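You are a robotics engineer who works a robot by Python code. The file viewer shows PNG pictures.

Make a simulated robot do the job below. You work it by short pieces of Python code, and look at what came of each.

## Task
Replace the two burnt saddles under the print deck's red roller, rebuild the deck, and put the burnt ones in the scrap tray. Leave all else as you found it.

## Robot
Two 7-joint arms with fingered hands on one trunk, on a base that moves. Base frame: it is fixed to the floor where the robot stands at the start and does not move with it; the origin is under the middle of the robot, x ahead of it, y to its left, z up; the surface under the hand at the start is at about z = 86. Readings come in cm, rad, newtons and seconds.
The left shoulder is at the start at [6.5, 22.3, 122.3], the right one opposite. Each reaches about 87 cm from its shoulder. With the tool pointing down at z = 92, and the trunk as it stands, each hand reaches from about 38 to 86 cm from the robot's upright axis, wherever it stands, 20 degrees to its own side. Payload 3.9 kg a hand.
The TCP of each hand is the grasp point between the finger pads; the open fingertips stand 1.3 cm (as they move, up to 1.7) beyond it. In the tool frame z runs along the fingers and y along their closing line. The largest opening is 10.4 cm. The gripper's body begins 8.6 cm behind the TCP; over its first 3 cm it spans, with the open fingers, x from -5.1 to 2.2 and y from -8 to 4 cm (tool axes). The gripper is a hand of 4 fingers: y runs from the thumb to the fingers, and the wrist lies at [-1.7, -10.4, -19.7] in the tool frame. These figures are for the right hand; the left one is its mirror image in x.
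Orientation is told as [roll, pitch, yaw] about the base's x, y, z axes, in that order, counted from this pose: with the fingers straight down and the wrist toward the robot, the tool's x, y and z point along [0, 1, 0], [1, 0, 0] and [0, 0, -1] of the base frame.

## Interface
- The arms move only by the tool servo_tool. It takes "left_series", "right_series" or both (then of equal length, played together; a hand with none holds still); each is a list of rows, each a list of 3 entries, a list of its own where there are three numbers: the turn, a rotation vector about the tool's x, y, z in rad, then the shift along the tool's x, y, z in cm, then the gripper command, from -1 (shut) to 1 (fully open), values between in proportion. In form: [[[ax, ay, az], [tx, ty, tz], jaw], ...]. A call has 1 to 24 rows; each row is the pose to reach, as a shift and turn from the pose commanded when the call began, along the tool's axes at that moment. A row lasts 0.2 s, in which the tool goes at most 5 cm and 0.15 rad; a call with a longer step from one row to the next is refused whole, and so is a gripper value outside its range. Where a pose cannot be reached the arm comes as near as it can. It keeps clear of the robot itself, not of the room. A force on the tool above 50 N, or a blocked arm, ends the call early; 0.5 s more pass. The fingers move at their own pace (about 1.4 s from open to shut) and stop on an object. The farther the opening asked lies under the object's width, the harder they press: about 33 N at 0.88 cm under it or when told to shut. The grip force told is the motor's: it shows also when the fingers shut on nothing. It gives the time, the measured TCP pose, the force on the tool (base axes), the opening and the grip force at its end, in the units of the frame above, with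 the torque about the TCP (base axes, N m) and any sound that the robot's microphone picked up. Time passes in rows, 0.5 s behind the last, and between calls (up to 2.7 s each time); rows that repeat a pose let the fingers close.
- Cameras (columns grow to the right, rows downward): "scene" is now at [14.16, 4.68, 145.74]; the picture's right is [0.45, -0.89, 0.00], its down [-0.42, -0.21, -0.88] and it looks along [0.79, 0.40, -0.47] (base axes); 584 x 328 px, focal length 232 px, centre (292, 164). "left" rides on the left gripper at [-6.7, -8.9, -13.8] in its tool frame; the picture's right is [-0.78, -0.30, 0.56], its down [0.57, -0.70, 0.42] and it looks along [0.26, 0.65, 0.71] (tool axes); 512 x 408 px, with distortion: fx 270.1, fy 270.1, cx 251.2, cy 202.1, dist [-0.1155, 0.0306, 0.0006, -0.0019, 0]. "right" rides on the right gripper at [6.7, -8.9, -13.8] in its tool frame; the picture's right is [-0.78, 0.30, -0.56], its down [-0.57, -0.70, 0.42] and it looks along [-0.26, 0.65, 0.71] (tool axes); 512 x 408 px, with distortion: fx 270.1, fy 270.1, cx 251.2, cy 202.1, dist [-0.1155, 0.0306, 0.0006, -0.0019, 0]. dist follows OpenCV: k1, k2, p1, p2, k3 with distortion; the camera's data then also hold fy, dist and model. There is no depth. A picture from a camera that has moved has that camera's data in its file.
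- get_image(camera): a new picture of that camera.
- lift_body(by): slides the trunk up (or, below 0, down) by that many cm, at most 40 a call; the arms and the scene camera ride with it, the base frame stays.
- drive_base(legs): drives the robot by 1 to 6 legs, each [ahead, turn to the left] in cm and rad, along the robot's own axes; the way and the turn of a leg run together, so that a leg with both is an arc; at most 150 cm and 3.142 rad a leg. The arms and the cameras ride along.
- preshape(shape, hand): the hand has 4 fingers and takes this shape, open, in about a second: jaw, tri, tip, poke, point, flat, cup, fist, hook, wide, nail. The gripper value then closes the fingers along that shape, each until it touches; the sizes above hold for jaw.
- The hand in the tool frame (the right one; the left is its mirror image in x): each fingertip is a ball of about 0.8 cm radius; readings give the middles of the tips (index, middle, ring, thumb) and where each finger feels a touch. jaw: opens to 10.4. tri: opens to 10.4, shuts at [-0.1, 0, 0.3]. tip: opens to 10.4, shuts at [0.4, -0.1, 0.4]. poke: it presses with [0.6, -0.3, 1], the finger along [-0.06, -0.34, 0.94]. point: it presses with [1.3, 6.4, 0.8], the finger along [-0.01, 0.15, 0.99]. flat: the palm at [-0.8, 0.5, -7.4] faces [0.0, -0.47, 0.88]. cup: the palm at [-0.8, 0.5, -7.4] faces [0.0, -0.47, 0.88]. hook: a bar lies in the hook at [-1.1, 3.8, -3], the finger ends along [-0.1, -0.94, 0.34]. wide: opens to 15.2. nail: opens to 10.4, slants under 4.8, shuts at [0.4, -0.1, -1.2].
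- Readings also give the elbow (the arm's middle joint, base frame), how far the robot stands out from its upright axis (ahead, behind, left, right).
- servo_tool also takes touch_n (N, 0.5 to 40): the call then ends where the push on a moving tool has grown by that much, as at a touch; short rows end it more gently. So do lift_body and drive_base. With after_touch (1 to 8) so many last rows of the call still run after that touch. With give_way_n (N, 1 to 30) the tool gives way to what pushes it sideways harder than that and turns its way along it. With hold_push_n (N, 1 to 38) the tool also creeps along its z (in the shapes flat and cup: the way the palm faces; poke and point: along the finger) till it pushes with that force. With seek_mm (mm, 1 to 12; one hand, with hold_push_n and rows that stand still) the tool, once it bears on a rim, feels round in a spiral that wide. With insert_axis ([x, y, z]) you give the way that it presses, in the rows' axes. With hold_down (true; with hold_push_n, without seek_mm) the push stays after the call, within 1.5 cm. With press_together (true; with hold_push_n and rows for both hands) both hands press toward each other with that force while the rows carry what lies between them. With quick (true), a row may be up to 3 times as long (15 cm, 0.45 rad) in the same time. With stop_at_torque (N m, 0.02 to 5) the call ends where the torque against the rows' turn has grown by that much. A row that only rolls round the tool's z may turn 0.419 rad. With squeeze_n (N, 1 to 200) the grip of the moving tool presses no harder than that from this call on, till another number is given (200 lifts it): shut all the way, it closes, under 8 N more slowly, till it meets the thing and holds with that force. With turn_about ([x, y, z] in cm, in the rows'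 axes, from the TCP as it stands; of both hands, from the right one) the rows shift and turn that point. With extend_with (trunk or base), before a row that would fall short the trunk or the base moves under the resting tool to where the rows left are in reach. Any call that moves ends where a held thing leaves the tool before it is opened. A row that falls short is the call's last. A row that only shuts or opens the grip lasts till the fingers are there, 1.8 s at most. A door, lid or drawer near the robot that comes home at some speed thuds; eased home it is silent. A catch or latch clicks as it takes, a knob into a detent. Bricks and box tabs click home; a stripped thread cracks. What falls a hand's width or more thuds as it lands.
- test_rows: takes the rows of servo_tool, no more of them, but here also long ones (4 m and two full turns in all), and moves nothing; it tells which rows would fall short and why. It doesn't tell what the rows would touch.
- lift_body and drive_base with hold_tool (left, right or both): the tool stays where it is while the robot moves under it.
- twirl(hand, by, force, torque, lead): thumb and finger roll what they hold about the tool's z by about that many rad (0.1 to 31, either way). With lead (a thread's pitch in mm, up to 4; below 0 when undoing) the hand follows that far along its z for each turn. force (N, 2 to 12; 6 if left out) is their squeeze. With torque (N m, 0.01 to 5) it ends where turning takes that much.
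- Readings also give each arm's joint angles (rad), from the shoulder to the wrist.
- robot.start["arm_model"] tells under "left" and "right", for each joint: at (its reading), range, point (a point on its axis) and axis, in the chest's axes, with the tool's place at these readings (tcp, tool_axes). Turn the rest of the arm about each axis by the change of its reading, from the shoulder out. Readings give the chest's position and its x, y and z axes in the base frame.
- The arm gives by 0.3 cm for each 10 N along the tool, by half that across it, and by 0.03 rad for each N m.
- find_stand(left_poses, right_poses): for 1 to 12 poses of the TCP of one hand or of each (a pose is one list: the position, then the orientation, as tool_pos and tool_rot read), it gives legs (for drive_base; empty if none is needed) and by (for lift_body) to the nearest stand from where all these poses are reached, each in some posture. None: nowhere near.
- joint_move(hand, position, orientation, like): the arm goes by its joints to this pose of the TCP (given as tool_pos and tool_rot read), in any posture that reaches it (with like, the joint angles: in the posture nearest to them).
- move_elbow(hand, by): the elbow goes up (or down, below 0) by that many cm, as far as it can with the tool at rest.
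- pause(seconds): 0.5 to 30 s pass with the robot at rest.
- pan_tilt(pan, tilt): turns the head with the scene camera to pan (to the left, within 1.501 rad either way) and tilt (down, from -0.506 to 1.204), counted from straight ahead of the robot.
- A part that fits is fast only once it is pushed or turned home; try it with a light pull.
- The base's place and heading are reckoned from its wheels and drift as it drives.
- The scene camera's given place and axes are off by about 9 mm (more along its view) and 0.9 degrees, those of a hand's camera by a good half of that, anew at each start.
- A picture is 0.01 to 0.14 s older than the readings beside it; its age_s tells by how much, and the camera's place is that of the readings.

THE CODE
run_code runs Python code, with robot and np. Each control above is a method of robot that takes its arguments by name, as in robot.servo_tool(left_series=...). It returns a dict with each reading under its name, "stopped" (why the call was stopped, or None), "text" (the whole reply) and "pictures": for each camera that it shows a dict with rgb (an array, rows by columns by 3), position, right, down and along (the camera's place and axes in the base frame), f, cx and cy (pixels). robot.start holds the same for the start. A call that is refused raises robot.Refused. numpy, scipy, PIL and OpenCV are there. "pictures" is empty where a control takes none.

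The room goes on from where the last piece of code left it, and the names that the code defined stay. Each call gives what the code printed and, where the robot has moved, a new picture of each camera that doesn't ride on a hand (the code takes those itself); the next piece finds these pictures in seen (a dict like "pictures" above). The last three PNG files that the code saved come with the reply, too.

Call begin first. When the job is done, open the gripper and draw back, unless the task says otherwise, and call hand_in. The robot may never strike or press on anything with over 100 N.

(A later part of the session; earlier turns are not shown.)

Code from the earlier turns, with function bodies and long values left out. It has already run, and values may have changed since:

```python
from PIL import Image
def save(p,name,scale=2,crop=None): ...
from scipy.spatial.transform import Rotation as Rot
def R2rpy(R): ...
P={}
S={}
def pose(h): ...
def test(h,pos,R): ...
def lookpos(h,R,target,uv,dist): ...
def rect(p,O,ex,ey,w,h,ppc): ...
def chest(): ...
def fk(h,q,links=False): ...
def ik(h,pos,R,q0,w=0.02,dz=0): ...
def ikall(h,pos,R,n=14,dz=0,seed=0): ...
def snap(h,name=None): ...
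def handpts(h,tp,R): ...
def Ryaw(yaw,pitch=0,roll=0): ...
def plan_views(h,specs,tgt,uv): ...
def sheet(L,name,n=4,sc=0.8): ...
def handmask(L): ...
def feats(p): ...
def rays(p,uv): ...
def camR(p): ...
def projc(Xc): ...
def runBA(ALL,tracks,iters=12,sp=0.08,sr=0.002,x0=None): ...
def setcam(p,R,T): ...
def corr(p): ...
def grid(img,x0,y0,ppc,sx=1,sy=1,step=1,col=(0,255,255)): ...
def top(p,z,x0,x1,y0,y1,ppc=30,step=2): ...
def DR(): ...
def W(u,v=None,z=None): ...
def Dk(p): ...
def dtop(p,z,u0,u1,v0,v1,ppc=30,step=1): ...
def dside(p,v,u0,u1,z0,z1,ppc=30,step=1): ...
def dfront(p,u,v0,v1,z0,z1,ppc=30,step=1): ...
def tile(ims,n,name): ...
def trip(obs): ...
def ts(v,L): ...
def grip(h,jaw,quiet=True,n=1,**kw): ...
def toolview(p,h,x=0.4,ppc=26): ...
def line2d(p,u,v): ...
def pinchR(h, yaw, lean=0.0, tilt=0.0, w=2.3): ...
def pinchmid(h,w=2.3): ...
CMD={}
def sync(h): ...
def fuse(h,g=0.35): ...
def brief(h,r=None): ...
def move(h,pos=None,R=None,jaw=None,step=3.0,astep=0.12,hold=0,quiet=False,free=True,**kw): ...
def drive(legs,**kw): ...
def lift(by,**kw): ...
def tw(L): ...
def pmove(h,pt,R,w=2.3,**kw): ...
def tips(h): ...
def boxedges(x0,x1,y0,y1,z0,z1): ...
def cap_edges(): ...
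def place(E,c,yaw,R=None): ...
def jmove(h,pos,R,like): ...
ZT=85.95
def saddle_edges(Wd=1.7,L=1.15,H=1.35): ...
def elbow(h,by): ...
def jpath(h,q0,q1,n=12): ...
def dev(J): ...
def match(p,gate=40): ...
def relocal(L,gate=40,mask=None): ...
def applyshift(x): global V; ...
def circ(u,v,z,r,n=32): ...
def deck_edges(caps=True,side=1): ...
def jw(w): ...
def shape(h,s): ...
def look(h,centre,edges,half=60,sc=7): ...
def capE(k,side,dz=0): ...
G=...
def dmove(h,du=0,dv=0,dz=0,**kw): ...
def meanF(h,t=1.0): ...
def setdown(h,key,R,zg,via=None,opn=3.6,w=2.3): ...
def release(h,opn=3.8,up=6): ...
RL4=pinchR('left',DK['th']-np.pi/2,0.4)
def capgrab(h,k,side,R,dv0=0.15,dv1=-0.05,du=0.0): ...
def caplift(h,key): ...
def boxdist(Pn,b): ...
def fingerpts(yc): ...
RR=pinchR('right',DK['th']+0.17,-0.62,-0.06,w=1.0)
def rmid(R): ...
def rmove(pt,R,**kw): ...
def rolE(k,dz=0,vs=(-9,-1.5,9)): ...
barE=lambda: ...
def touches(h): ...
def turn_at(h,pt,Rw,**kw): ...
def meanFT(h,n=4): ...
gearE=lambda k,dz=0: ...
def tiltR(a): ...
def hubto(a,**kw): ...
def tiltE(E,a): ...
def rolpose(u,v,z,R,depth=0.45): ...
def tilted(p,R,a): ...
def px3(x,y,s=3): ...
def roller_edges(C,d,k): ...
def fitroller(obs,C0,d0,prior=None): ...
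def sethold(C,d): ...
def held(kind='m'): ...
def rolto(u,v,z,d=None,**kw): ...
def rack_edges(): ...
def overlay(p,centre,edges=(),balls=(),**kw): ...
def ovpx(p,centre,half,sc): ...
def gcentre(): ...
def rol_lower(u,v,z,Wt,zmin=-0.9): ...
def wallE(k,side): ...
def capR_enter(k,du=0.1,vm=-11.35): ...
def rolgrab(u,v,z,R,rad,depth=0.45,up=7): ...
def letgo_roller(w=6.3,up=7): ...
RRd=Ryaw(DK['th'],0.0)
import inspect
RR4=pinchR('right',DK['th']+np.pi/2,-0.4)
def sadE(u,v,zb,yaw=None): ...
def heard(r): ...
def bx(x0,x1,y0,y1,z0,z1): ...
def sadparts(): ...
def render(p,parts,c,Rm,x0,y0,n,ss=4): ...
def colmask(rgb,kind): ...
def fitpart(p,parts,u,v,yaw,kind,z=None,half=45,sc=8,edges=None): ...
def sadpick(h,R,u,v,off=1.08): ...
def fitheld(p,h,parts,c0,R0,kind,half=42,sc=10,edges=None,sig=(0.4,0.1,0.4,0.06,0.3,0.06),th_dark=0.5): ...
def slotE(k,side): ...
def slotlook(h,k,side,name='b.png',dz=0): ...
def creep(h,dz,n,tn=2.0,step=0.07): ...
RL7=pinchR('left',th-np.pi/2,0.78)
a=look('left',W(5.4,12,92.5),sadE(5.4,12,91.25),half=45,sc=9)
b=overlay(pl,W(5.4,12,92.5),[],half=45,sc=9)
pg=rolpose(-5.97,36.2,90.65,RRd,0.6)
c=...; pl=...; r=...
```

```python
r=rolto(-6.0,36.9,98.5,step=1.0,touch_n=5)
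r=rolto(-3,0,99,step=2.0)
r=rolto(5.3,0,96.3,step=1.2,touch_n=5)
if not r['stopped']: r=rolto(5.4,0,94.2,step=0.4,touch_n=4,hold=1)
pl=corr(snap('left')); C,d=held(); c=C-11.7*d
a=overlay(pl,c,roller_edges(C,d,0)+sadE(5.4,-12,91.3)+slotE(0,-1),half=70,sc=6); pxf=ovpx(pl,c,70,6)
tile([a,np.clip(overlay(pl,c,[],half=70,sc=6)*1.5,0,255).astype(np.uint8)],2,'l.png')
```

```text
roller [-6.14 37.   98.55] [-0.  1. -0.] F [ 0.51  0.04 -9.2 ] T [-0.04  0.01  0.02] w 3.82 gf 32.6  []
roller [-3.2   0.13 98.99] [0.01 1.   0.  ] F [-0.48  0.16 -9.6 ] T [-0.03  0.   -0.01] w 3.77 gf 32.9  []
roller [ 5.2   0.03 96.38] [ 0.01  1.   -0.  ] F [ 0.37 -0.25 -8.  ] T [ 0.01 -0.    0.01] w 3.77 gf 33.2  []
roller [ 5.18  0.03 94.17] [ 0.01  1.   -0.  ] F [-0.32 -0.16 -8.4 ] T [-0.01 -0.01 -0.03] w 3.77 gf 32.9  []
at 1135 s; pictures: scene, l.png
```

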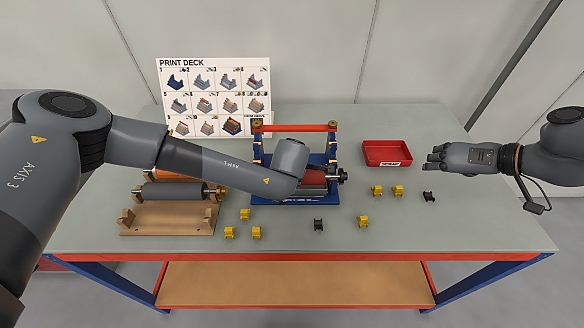

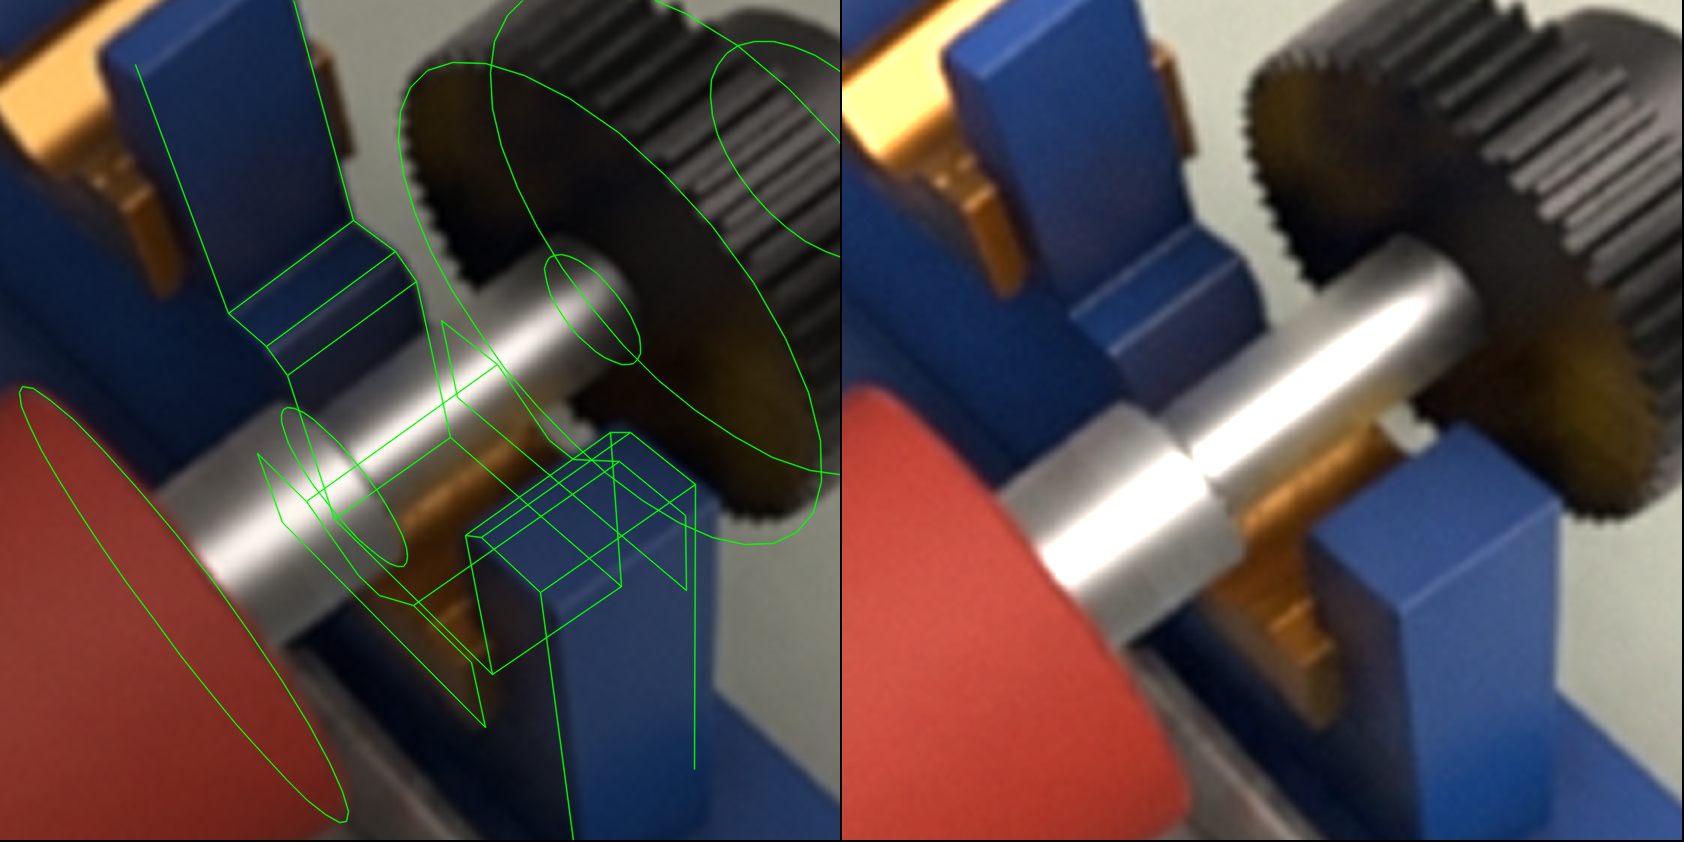

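```python
r=rolto(5.45,0,93.4,step=0.2,touch_n=4)
if not r['stopped']: Fm=rol_lower(5.45,0,92.72,9.6)
print(meanFT('left',2),Dk(held()[0]),Dk(held('c')[0]))
pl=corr(snap('left')); C,d=held(); c=W(5.4,-11.7,92.72)
a=overlay(pl,c,roller_edges(W(5.4,0,92.72),DR()[:,1],0)+sadE(5.4,-12,91.3)+slotE(0,-1),half=70,sc=6); pxf=ovpx(pl,c,70,6)
tile([a,np.clip(overlay(pl,c,[],half=70,sc=6)*1.5,0,255).astype(np.uint8)],2,'l.png')
```

```text
roller [ 5.28  0.04 93.34] [ 0.01  1.   -0.  ] F [ 0.08  0.6  -9.9 ] T [-0.04  0.01  0.  ] w 3.75 gf 32.5  []
roller [ 5.39  0.06 92.68] [0.01 1.   0.  ] F [ 2.77 -0.45 -6.8 ] T [ 0.02  0.02 -0.03] w 3.79 gf 33.1 stopped in row 11 (left hand): the force on the tool changed by as muc []
F [ 2.14 -0.05 -7.3 ]
F [ 2.79  0.49 -5.04] [ 5.4   0.03 92.65]
F [ 2.69  0.31 -1.89] [ 5.31 -0.09 92.71]
F [ 2.55  0.45 -1.59] [ 5.32 -0.09 92.71]
F [ 2.33  0.48 -1.04] [ 5.36 -0.09 92.67]
(array([ 2.86,  0.62, -0.74]), array([ 3.6,  4.6, -2.5])) [ 5.34 -0.09 92.67] [ 5.34  0.03 92.11]
at 1148 s; pictures: scene, l.png
```

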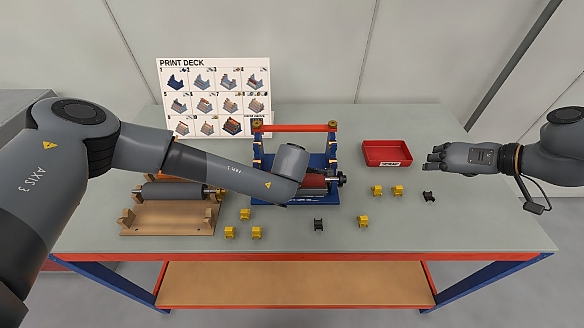

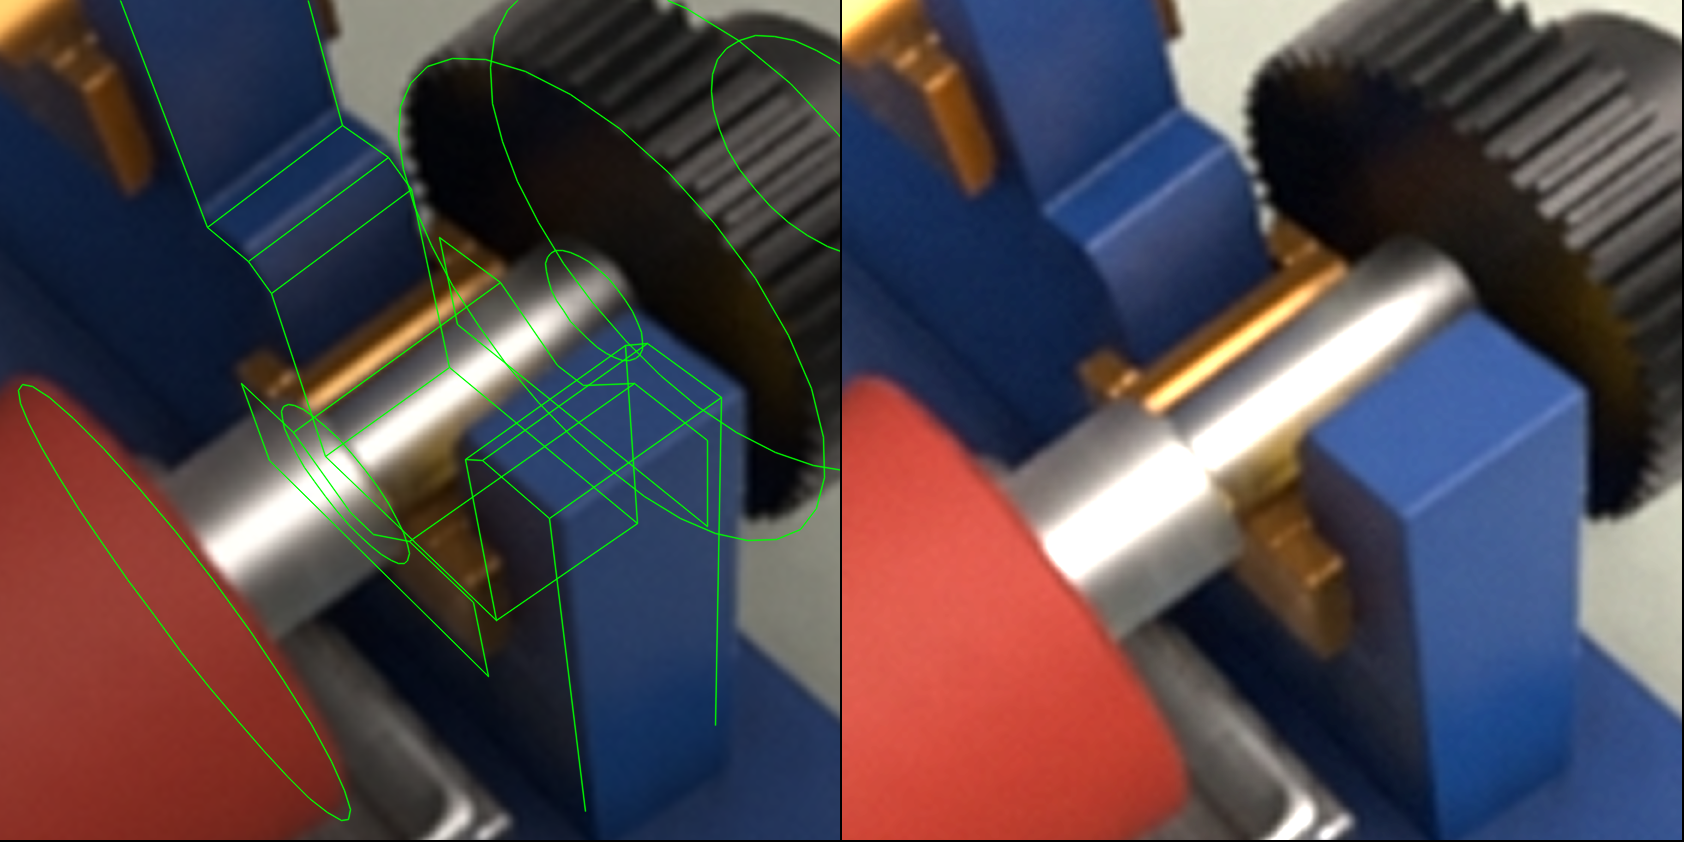

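```python
dmove('left',du=0.08,step=0.1,free=False,quiet=True); print(meanFT('left',1))
r=letgo_roller(w=5.7,up=7)
pl=corr(snap('left')); c=W(5.4,-11.7,92.72)
a=overlay(pl,c,roller_edges(W(5.4,0,92.72),DR()[:,1],0)+sadE(5.4,-12,91.3)+slotE(0,-1),half=55,sc=7)
tile([a,np.clip(overlay(pl,c,[],half=55,sc=7)*1.5,0,255).astype(np.uint8)],2,'l.png')
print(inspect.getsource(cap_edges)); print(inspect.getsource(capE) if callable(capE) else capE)
for k,v_ in G.items():
    if 'cap' in k: 
        h='left' if k[-1]==1 else 'right'; w_=2.3 if h=='left' else 1.0
        print(k,Dk(v_[0]+v_[1]@pinchmid(h,w_)),R2rpy(v_[1]))
```

```text
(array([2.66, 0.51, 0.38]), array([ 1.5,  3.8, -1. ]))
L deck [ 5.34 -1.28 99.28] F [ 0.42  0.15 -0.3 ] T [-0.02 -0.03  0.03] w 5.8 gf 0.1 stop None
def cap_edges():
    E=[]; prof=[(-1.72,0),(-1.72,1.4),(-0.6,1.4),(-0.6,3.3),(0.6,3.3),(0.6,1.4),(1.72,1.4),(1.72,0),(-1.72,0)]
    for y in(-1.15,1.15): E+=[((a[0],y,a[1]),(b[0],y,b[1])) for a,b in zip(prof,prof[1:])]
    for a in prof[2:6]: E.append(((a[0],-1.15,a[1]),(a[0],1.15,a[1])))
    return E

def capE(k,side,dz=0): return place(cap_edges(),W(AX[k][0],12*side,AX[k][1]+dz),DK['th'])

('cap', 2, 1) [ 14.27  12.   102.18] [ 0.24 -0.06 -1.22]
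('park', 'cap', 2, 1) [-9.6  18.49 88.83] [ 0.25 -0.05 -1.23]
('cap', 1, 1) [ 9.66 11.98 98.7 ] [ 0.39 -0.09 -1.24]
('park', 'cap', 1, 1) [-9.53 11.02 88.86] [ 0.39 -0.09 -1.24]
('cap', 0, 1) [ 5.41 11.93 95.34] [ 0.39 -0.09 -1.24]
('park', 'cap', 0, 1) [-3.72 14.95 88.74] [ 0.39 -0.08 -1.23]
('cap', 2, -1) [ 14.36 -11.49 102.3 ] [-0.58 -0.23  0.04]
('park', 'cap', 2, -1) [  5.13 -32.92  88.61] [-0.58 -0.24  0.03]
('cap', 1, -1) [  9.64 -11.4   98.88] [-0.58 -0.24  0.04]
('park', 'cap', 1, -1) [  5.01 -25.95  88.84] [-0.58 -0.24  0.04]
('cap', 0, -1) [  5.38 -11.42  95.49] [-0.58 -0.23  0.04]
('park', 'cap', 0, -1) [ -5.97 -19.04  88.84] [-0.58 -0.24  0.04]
at 1156 s; pictures: scene, l.png
```

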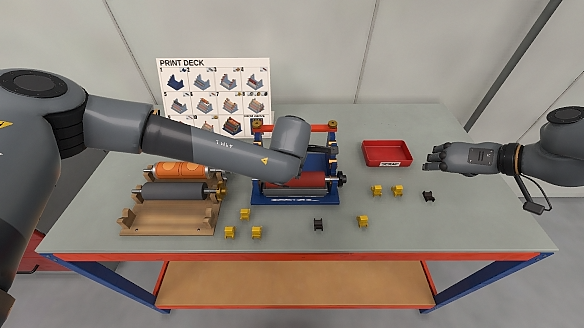

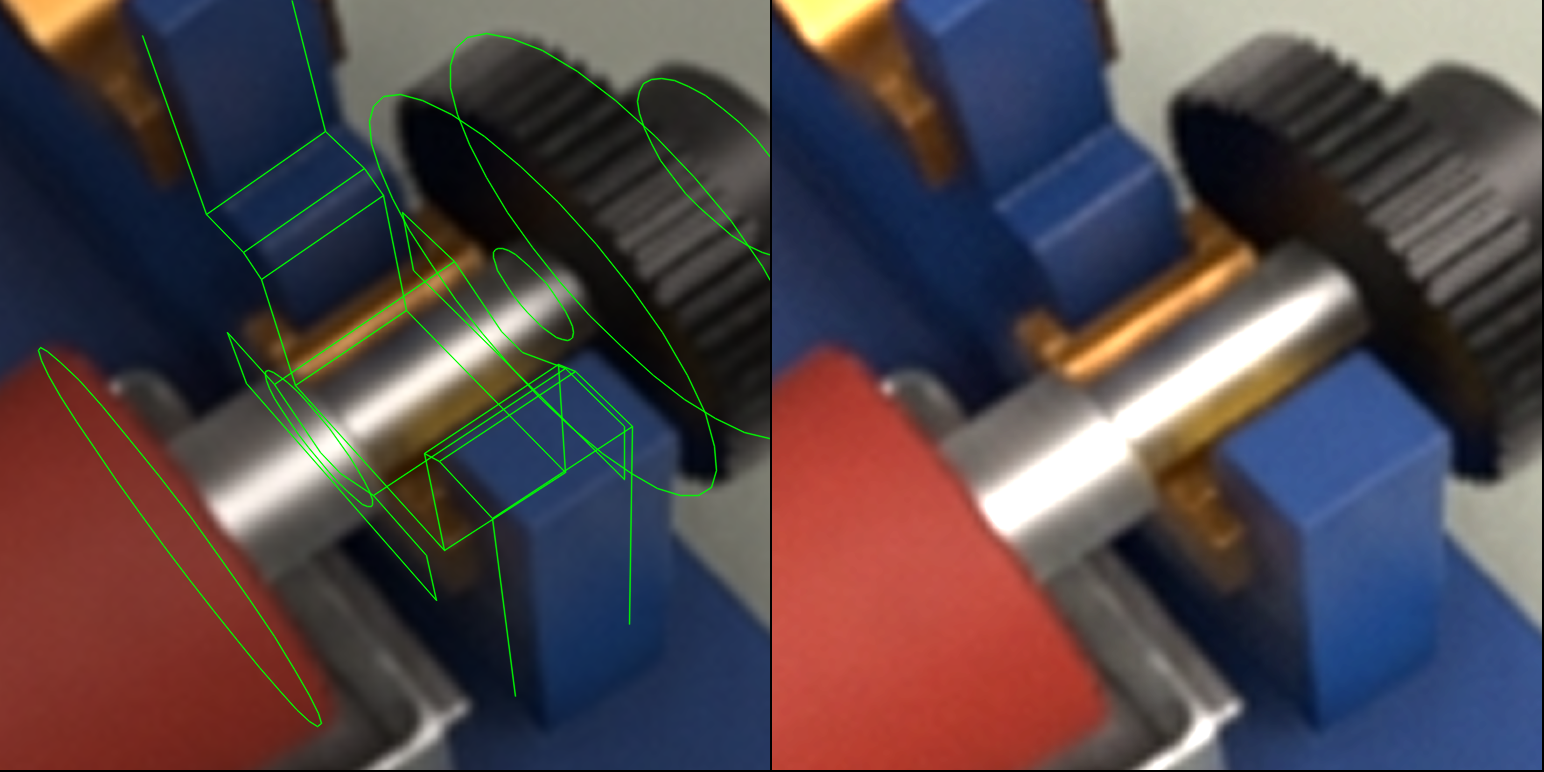

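```python
def capparts():
    Pp=[bx(-1.2,1.2,-1.13,1.13,0.65,1.4),bx(-0.6,0.6,-1.1,1.1,1.4,3.25)]
    for s in(-1,1):
        Pp.append(np.array([[s*x,y,z] for x,z in[(0.17,0.66),(0.85,0),(1.2,0),(1.2,0.66)] for y in(-1.13,1.13)]))
        for t in(-1,1): Pp.append(bx(s*1.2,s*1.7,t*0.82,t*1.13,0,1.4))
    return Pp
CAPP=capparts()
dmove('left',du=-4,dv=8,dz=4,step=2.5,quiet=True)
shape('left','tip'); sync('left'); grip('left',jw(3.0),n=4)
pmove('left',W(3,13,102),RL4,step=2.5,quiet=True)
pmove('left',W(4.4,12.5,99),RL4,step=1.5,touch_n=3,hold=1)
p=corr(snap('left')); c=W(5.4,12,92.72)
a=overlay(p,c,roller_edges(W(5.4,0,92.72),DR()[:,1],0)+sadE(5.4,12,91.3),half=45,sc=9); b=np.clip(overlay(p,c,[],half=45,sc=9)*1.4,0,255).astype(np.uint8)
tile([a,b],2,'l.png')
pmove('left',W(-3.7,15,99),RL4,step=2.5,quiet=True)
pmove('left',W(-3.7,15.1,93.5),RL4,step=1.5,touch_n=3,hold=1)
p=corr(snap('left')); xc,im=fitpart(p,CAPP,-3.7,15,0,'yellow',edges=cap_edges(),half=50); Image.fromarray(im).save('a.png')
```

```text
L deck [ 4.41 12.51 99.23] F [-0.56  0.37 -0.6 ] T [-0.01  0.01 -0.01] w 2.79 gf 0.1 stop None
L deck [-3.68 15.12 93.56] F [ 0.19 -0.12  0.1 ] T [0.01 0.04 0.  ] w 2.79 gf 0.0 stop None
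fit [-3.61 15.14  0.01] err 0.02
at 1171 s; pictures: scene, l.png, a.png
```

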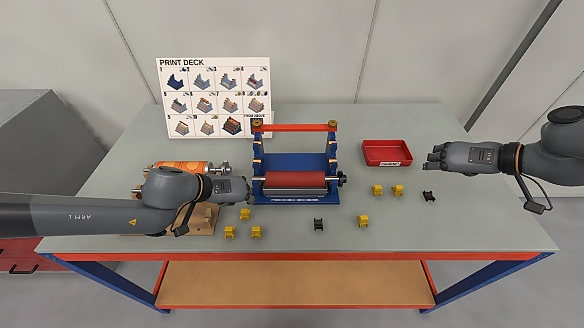

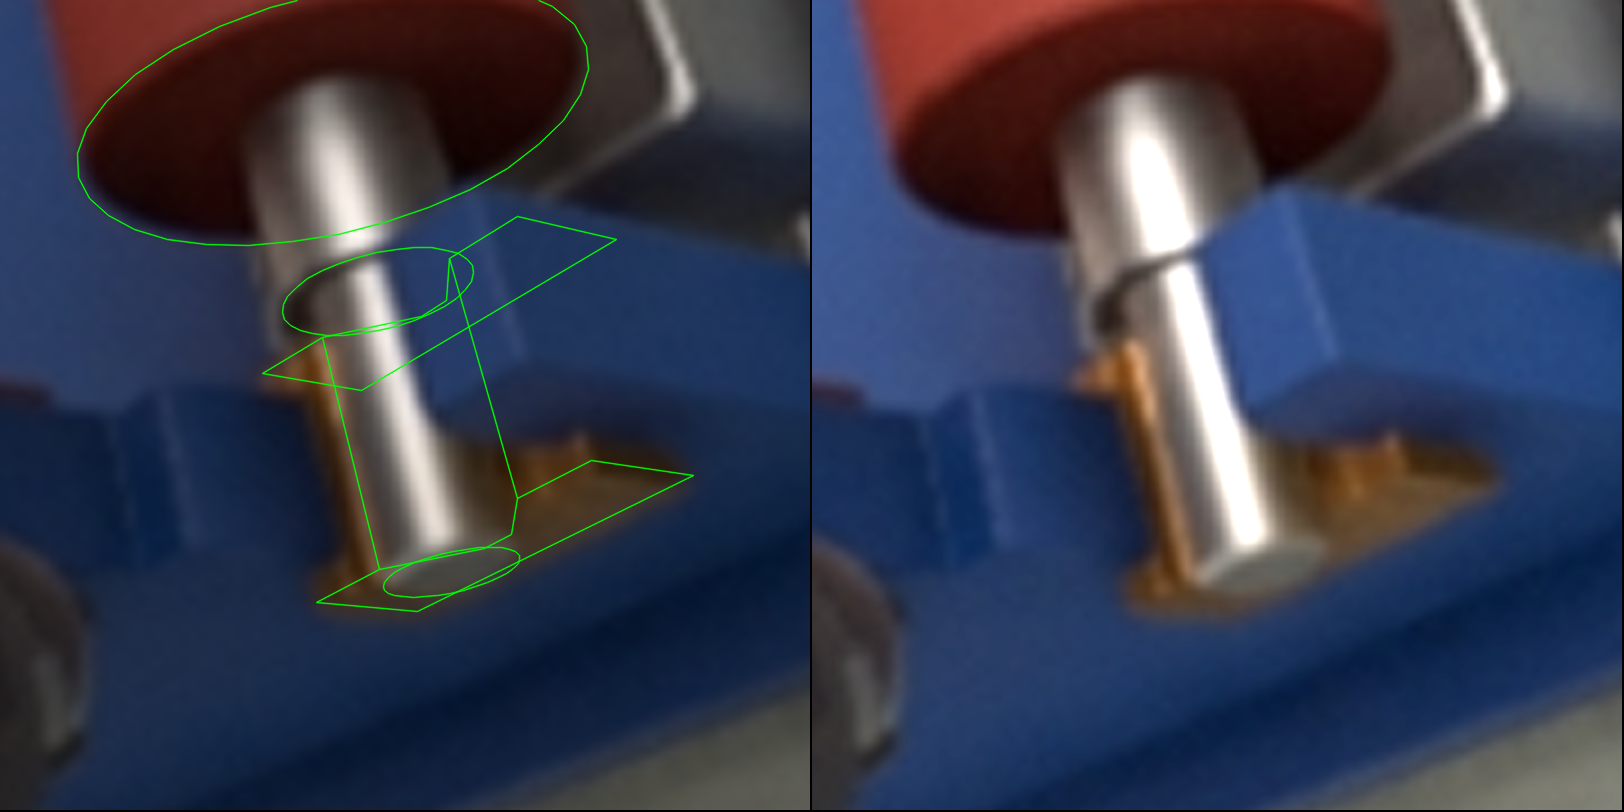

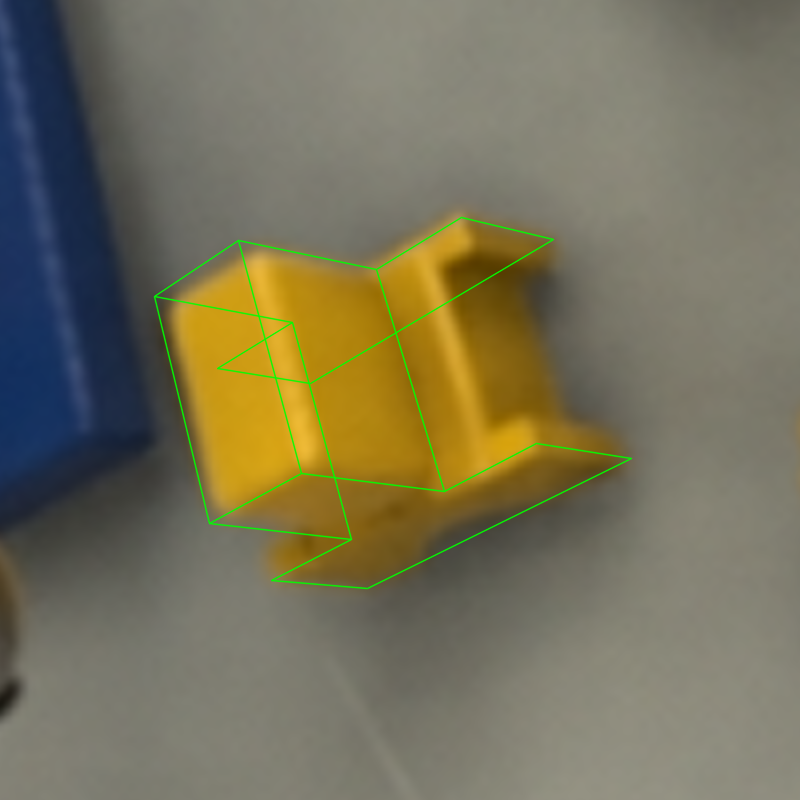

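```python
def cappickL(xc,R0,zg=2.5):
    R=Rot.from_euler('z',xc[2]).as_matrix()@R0; u,v=xc[:2]
    pmove('left',W(u,v+0.12,ZT+5),R,step=1,jaw=jw(2.9),quiet=True)
    r=pmove('left',W(u,v+0.12,ZT+zg),R,step=0.4,touch_n=3,hold=1)
    if r['stopped']: return False
    pmove('left',W(u,v-0.08,ZT+zg),R,jaw=jw(2.4),hold=2,quiet=True)
    grip('left',-1,squeeze_n=10,n=7); brief('left'); print(Dk(tips('left'))[[0,3]],touches('left'))
    dmove('left',dz=0.8,step=0.2,hold=3,free=False); return True
def caplook(h,k,side,off,name='b.png',half=48,sc=9):
    p=corr(snap(h)); P['last']=p; pm=Dk(tips(h)[[0,3]].mean(0)); print('pm',pm,'cmd',Dk(CMD[h][0]+CMD[h][1]@pinchmid(h,2.3 if h=='left' else 1.0)),touches(h))
    C,Rm,ov,dbg=fitheld(p,h,CAPP,W(*(pm+off)),DR(),'yellow',half=55,edges=cap_edges(),sig=(0.2,0.1,0.3,0.06,0.15,0.06))
    c=C+[0,0,0.7]
    a=overlay(p,c,slotE(k,side)+place(cap_edges(),C,0,Rm),half=half,sc=sc); b=overlay(p,c,[],half=half,sc=sc)
    tile([a,np.clip(b*1.5,0,255).astype(np.uint8)],2,name); return C,Rm
if cappickL(xc,RL4):
    dmove('left',dz=9,step=1.2,quiet=True)
    pmove('left',W(4.8,11.92,99),RL4,step=1.5,quiet=True)
    pmove('left',W(5.4,11.92,97.1),RL4,step=0.5,touch_n=3,hold=2)
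    C,Rm=caplook('left',0,1,np.array([0,-0.08,-2.5]))
```

```text
L deck [-3.82 15.29 88.39] F [ 0.32 -0.65  0.9 ] T [ 0.01 -0.01  0.01] w 2.69 gf 0.1 stop None
L deck [-3.56 14.98 88.39] F [0.35 0.36 1.  ] T [0. 0. 0.] w 2.08 gf 9.8 stop None left_mean force: [-0.3, 0.29, 0.28] left_touch: [[-0.65, 1.06, 0.31], -, -, [-0.11, -1.1, 0.19]]
[[-3.48 13.45 88.36]
 [-3.45 16.74 88.61]] [[-3.52, 13.9, 88.43], None, None, [-3.55, 16.12, 88.56]]
L deck [-3.67 14.92 89.18] F [-0.45  0.46  0.  ] T [-0.   -0.01  0.01] w 2.08 gf 9.8 stop None left_mean force: [-0.03, -0.11, -0.21] left_touch: [[-0.65, 1.0, 0.47], -, -, [-0.2, -1.1, 0.26]]
L deck [ 5.46 11.96 97.1 ] F [-0.42  0.66 -0.2 ] T [0.02 0.01 0.03] w 2.14 gf 10.3 stop None left_mean force: [-0.05, 0.0, -0.04] left_touch: [[-0.68, 1.01, 0.22], -, -, [-0.09, -1.08, 0.21]]
pm [ 5.44 12.03 97.2 ] cmd [ 5.42 11.94 97.1 ] [[5.41, 10.92, 97.17], None, None, [5.42, 13.05, 97.24]]
held centre [ 5.46 11.97 94.45] rot(u,v,z) [ 0.06  0.07 -0.01] err 0.461
at 1184 s; pictures: scene, b.png
```

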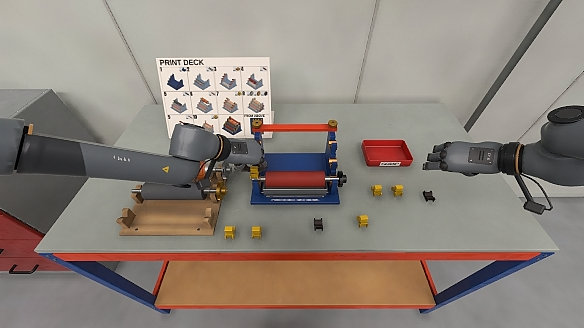

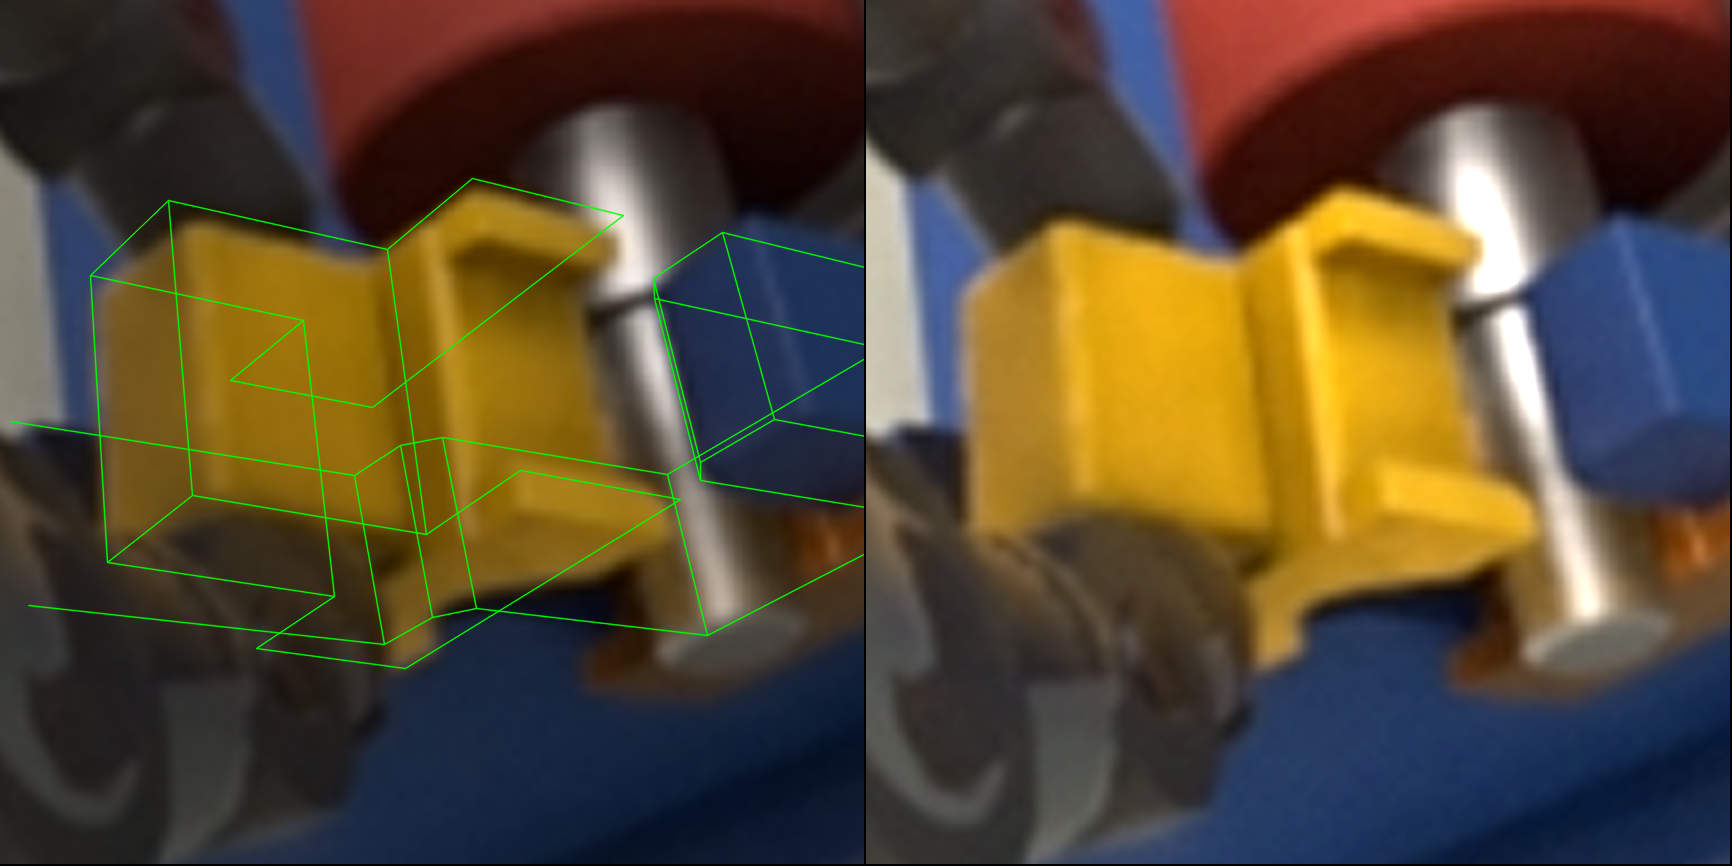

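```python
_cm=colmask
def colmask(rgb,kind):
    a=rgb.astype(float); s=a.sum(2)+30
    if kind=='yellow': return np.clip(((a[...,1]-a[...,2])/s-0.1)/0.12,0,1)
    return _cm(rgb,kind)
ok=creep('left',-0.3,4,tn=2.8)
C,Rm=caplook('left',0,1,np.array([0,-0.08,-2.5]))
```

```text
[ 5.42 11.94 96.8 ] F [-0.3   0.25 -0.1 ] w 2.14 10.0  []
[ 5.42 11.94 96.5 ] F [ 0.02 -0.22  0.21] w 2.15 10.3  []
[ 5.42 11.94 96.2 ] F [ 0.45 -0.2   0.82] w 2.13 9.4  []
[ 5.42 11.94 95.9 ] F [ 0.99 -1.44  0.39] w 2.18 10.6  []
pm [ 5.47 12.01 95.99] cmd [ 5.42 11.94 95.9 ] [[5.53, 10.9, 95.92], None, None, [5.52, 13.03, 96.01]]
held centre [ 5.73 11.93 93.5 ] rot(u,v,z) [-0.02 -0.17  0.02] err 0.22
at 1191 s; pictures: scene, b.png
```

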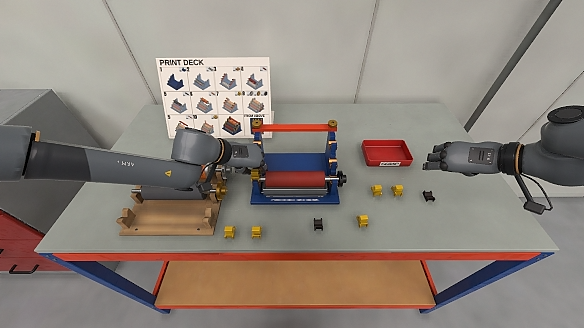

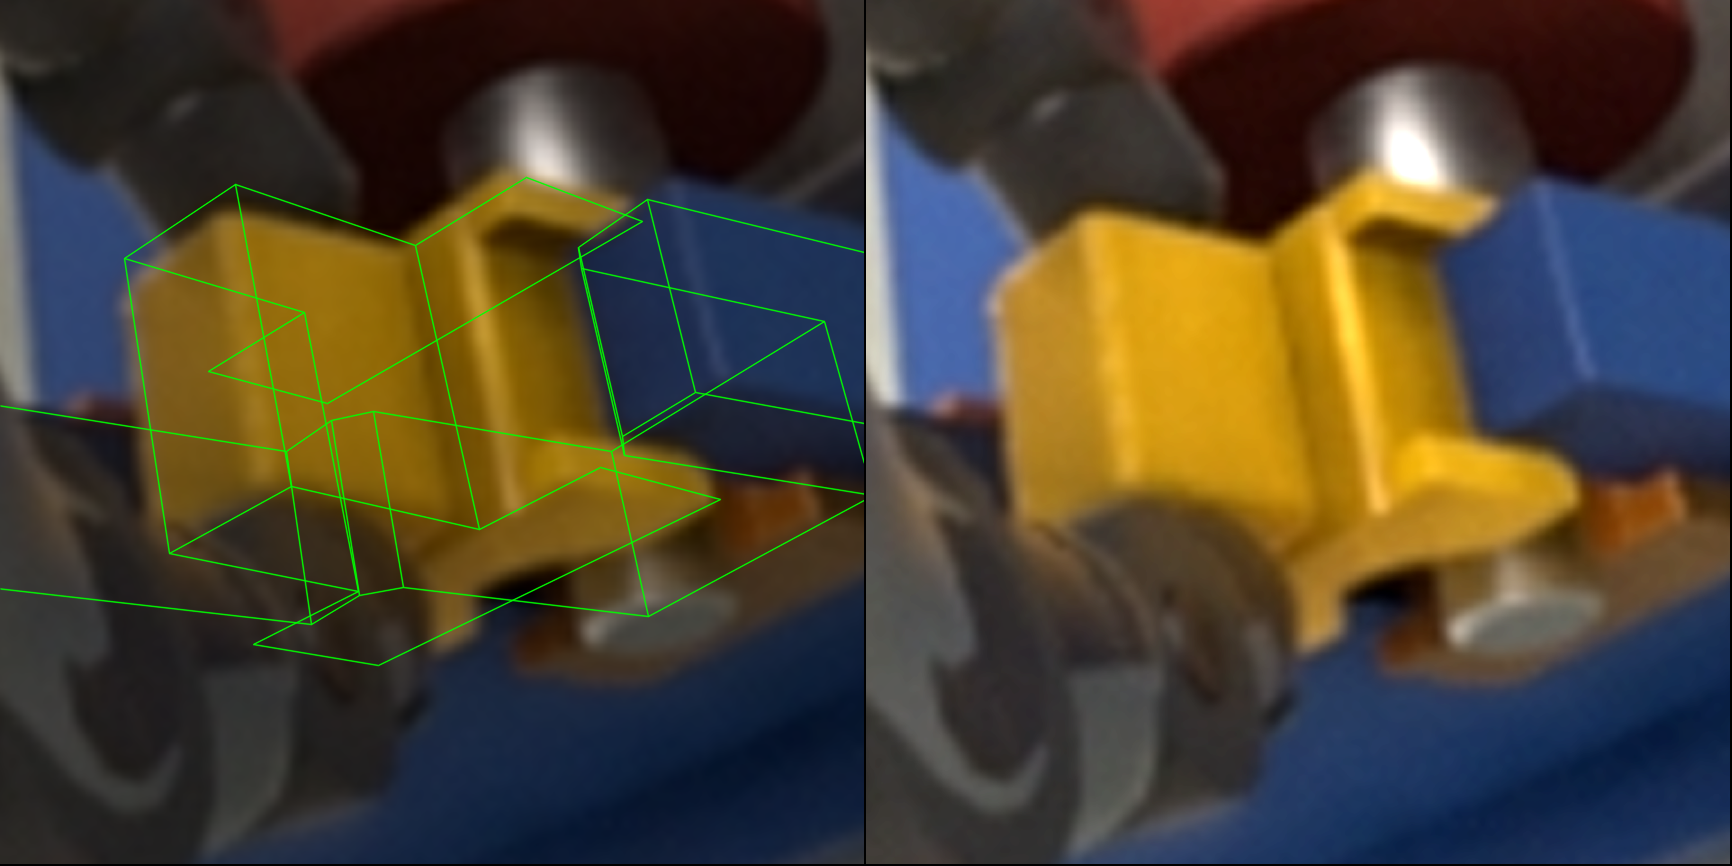

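```python
dmove('left',du=0.06,dv=-0.05,step=0.1,free=False,quiet=True)
def pushhome(h,n=10,dz=-0.15,Fmax=5.0):
    for i in range(n):
        ok=creep(h,dz,1,tn=6,step=0.05)
        if not ok or np.array(S[h+'_mean force'])[2]>Fmax: break
pushhome('left',8)
p=corr(snap('left')); c=W(5.4,12,93.7)
a=overlay(p,c,capE(0,1)+sadE(5.4,12,91.3),half=48,sc=9); b=overlay(p,c,[],half=48,sc=9)
tile([a,np.clip(b*1.5,0,255).astype(np.uint8)],2,'b.png'); print(touches('left'))
```

```text
[ 5.48 11.89 95.75] F [ 0.3  -0.82 -0.1 ] w 2.18 10.0  []
[ 5.48 11.89 95.6 ] F [ 0.32 -0.43  0.09] w 2.18 9.8  []
[ 5.48 11.89 95.45] F [0.27 0.38 0.22] w 2.18 10.0  []
[ 5.48 11.89 95.3 ] F [0.22 0.19 0.27] w 2.18 9.7  []
[ 5.48 11.89 95.15] F [0.24 0.18 0.12] w 2.18 9.5  []
[ 5.48 11.89 95.  ] F [0.05 0.31 0.3 ] w 2.18 10.0  []
[ 5.48 11.89 94.85] F [0.45 0.65 1.88] w 2.19 9.8  []
[ 5.48 11.89 94.7 ] F [0.94 1.08 4.81] w 2.19 9.8  ['heard: snap']
[[5.59, 10.77, 94.94], None, None, [5.57, 13.12, 95.06]]
at 1205 s; pictures: scene, b.png
```

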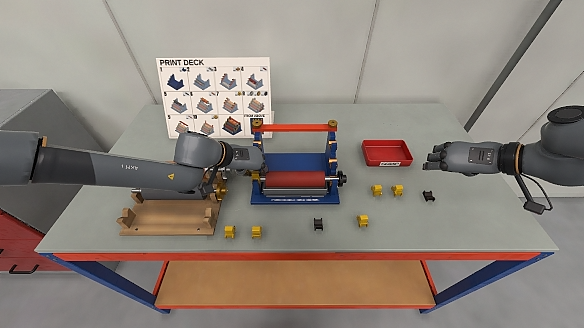

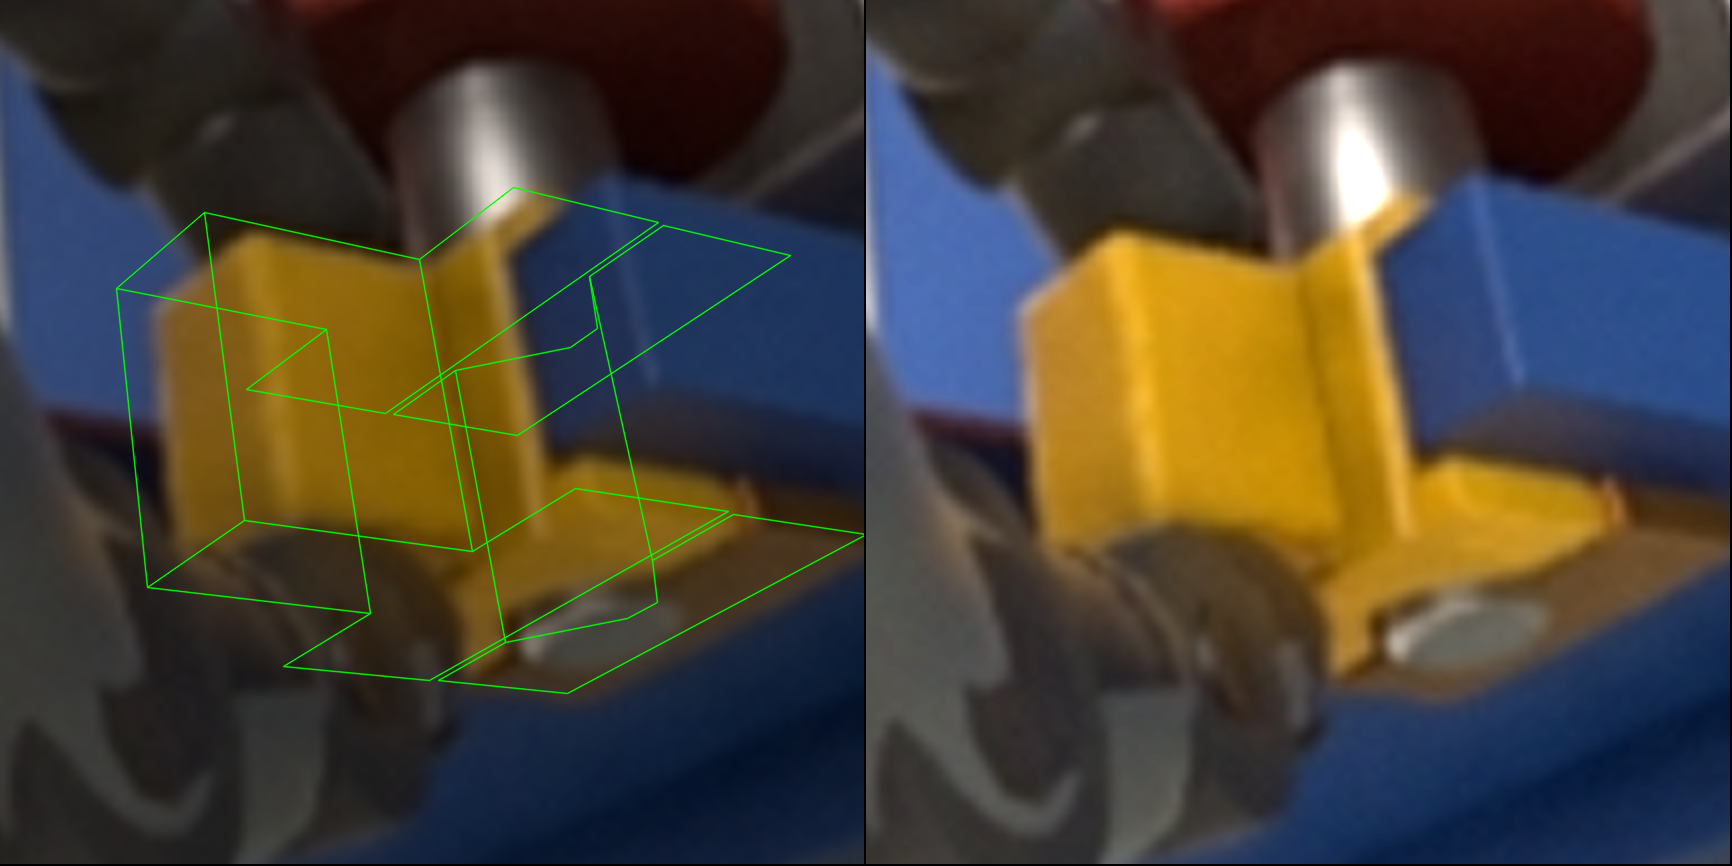

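```python
def capletgoL(up=5):
    dmove('left',dz=0.28,step=0.1,free=False,quiet=True,hold=1)
    grip('left',jw(2.6),n=4); dmove('left',dv=0.12,dz=0.3,step=0.15,free=False,quiet=True); sync('left')
    r=dmove('left',dz=up,step=0.7,touch_n=3); return r
capletgoL()
p=corr(snap('left')); c=W(5.4,12,93.7)
a=overlay(p,c,capE(0,1)+sadE(5.4,12,91.3),half=48,sc=8)
pmove('left',W(-4,24,104),RL4,step=2.5,quiet=True)
print(test('right',W(-6,-19,97)-RR@pinchmid('right',1.0),RR), S['right_joint angles'])
for q,m,e in ikall('right',W(5.4,-11.4,95.5)-RR@pinchmid('right',1.0),RR): print(q.round(2),round(m,2),e.round(1))
Image.fromarray(a).save('a.png')
```

```text
L deck [  5.33  11.9  100.35] F [0.01 0.91 0.3 ] T [-0.03  0.01  0.01] w 2.56 gf 0.1 stop None
right hand would fall short: row 1, 3, 4, 5 (row 1: the arm can't take that pose from this posture; short by 1.0 cm and 0.07 rad; another posture of the arm reaches the last pose; with extend_with the robot looks for a place from which the rows are in reach)
right fingertips at the last pose, as now bent (base frame): [[57.9, 35.6, 97.1], [54.2, 36.5, 101.6], [53.5, 35.4, 103.2], [53.5, 34.7, 96.6]] [1.035, 1.915, -1.393, 1.958, 2.878, -0.485, -2.169]
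[ 0.3   0.1  -0.68  1.6  -0.75 -1.52  0.67] 0.49 [ 28.   29.  102.3]
[ 1.78  0.49 -2.09  1.59 -2.23  1.4  -1.45] 0.48 [ 47.5  31.3 136.9]
[ 1.58  0.64 -2.1   1.88  0.64 -1.56  1.88] 0.44 [ 47.9  25.6 132.3]
[ 0.42  0.28 -0.85  1.64 -0.54 -1.64  0.82] 0.37 [ 32.   25.1 104.2]
[ 0.3   0.15 -0.46  1.85  2.48  1.56 -2.78] 0.22 [ 28.8  27.2 102.6]
at 1213 s; pictures: scene, a.png
```

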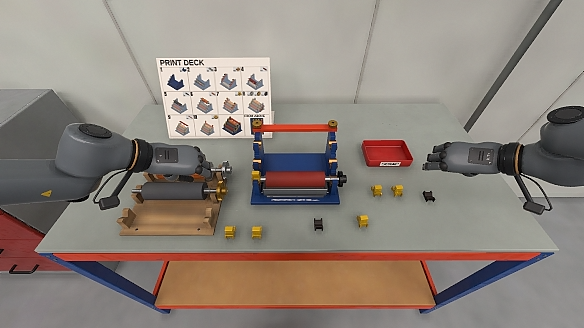

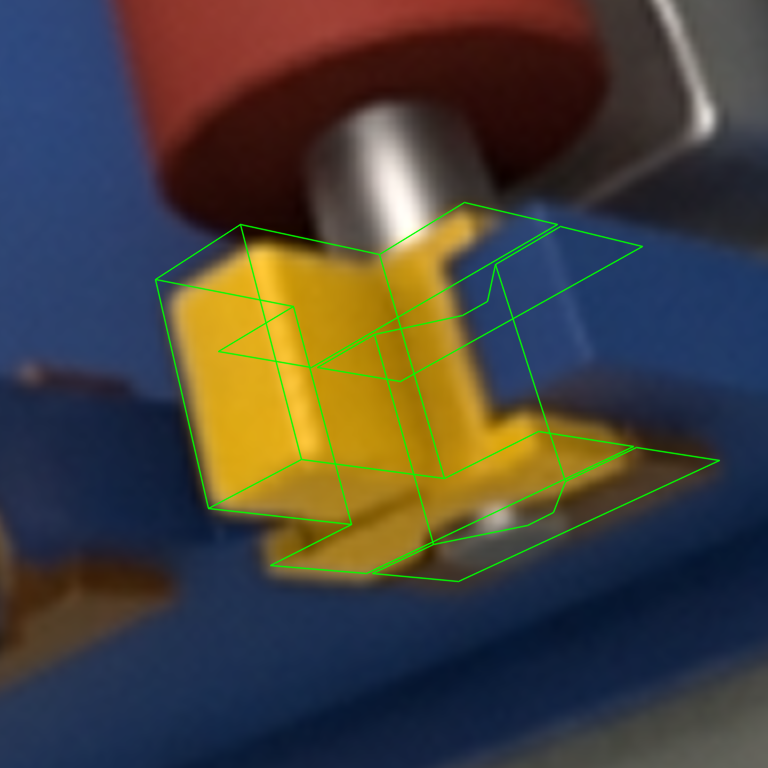

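```python
sync('right')
tgt=W(-4,-30,106)-RR4@pinchmid('right',2.3)
jmove('right',tgt,RR4,[0.55,1.2,-1.15,2.1,0.35,-0.5,0.0])
pmove('right',W(-6,-19.7,98),RR4,step=2.5,jaw=jw(2.9),quiet=True)
pmove('right',W(-6,-19.7,93.5),RR4,step=1.5,touch_n=3,hold=1)
print(S['right_joint angles'],S['right_elbow'])
p=corr(snap('right')); xc,im=fitpart(p,CAPP,-6,-19.6,0,'yellow',edges=cap_edges(),half=50); Image.fromarray(im).save('a.png')
```

```text
R deck [ -4.12 -29.94 106.03] F [-0.36 -0.46 -0.4 ] T [0.04 0.02 0.  ] w 2.83 gf 0.0 stop None
[0.942, 1.955, -1.182, 2.21, 2.391, -0.52, -1.438] [23.13, 1.32, 139.98]
R deck [ -5.91 -19.89  93.49] F [-0.5  -0.74 -0.4 ] T [-0.03 -0.03  0.  ] w 2.83 gf 0.1 stop None
[0.616, 1.599, -1.283, 2.281, 0.997, -0.188, -0.38] [28.69, 1.21, 130.39]
fit [ -5.93 -19.71   0.06] err 0.032
at 1219 s; pictures: scene, a.png
```

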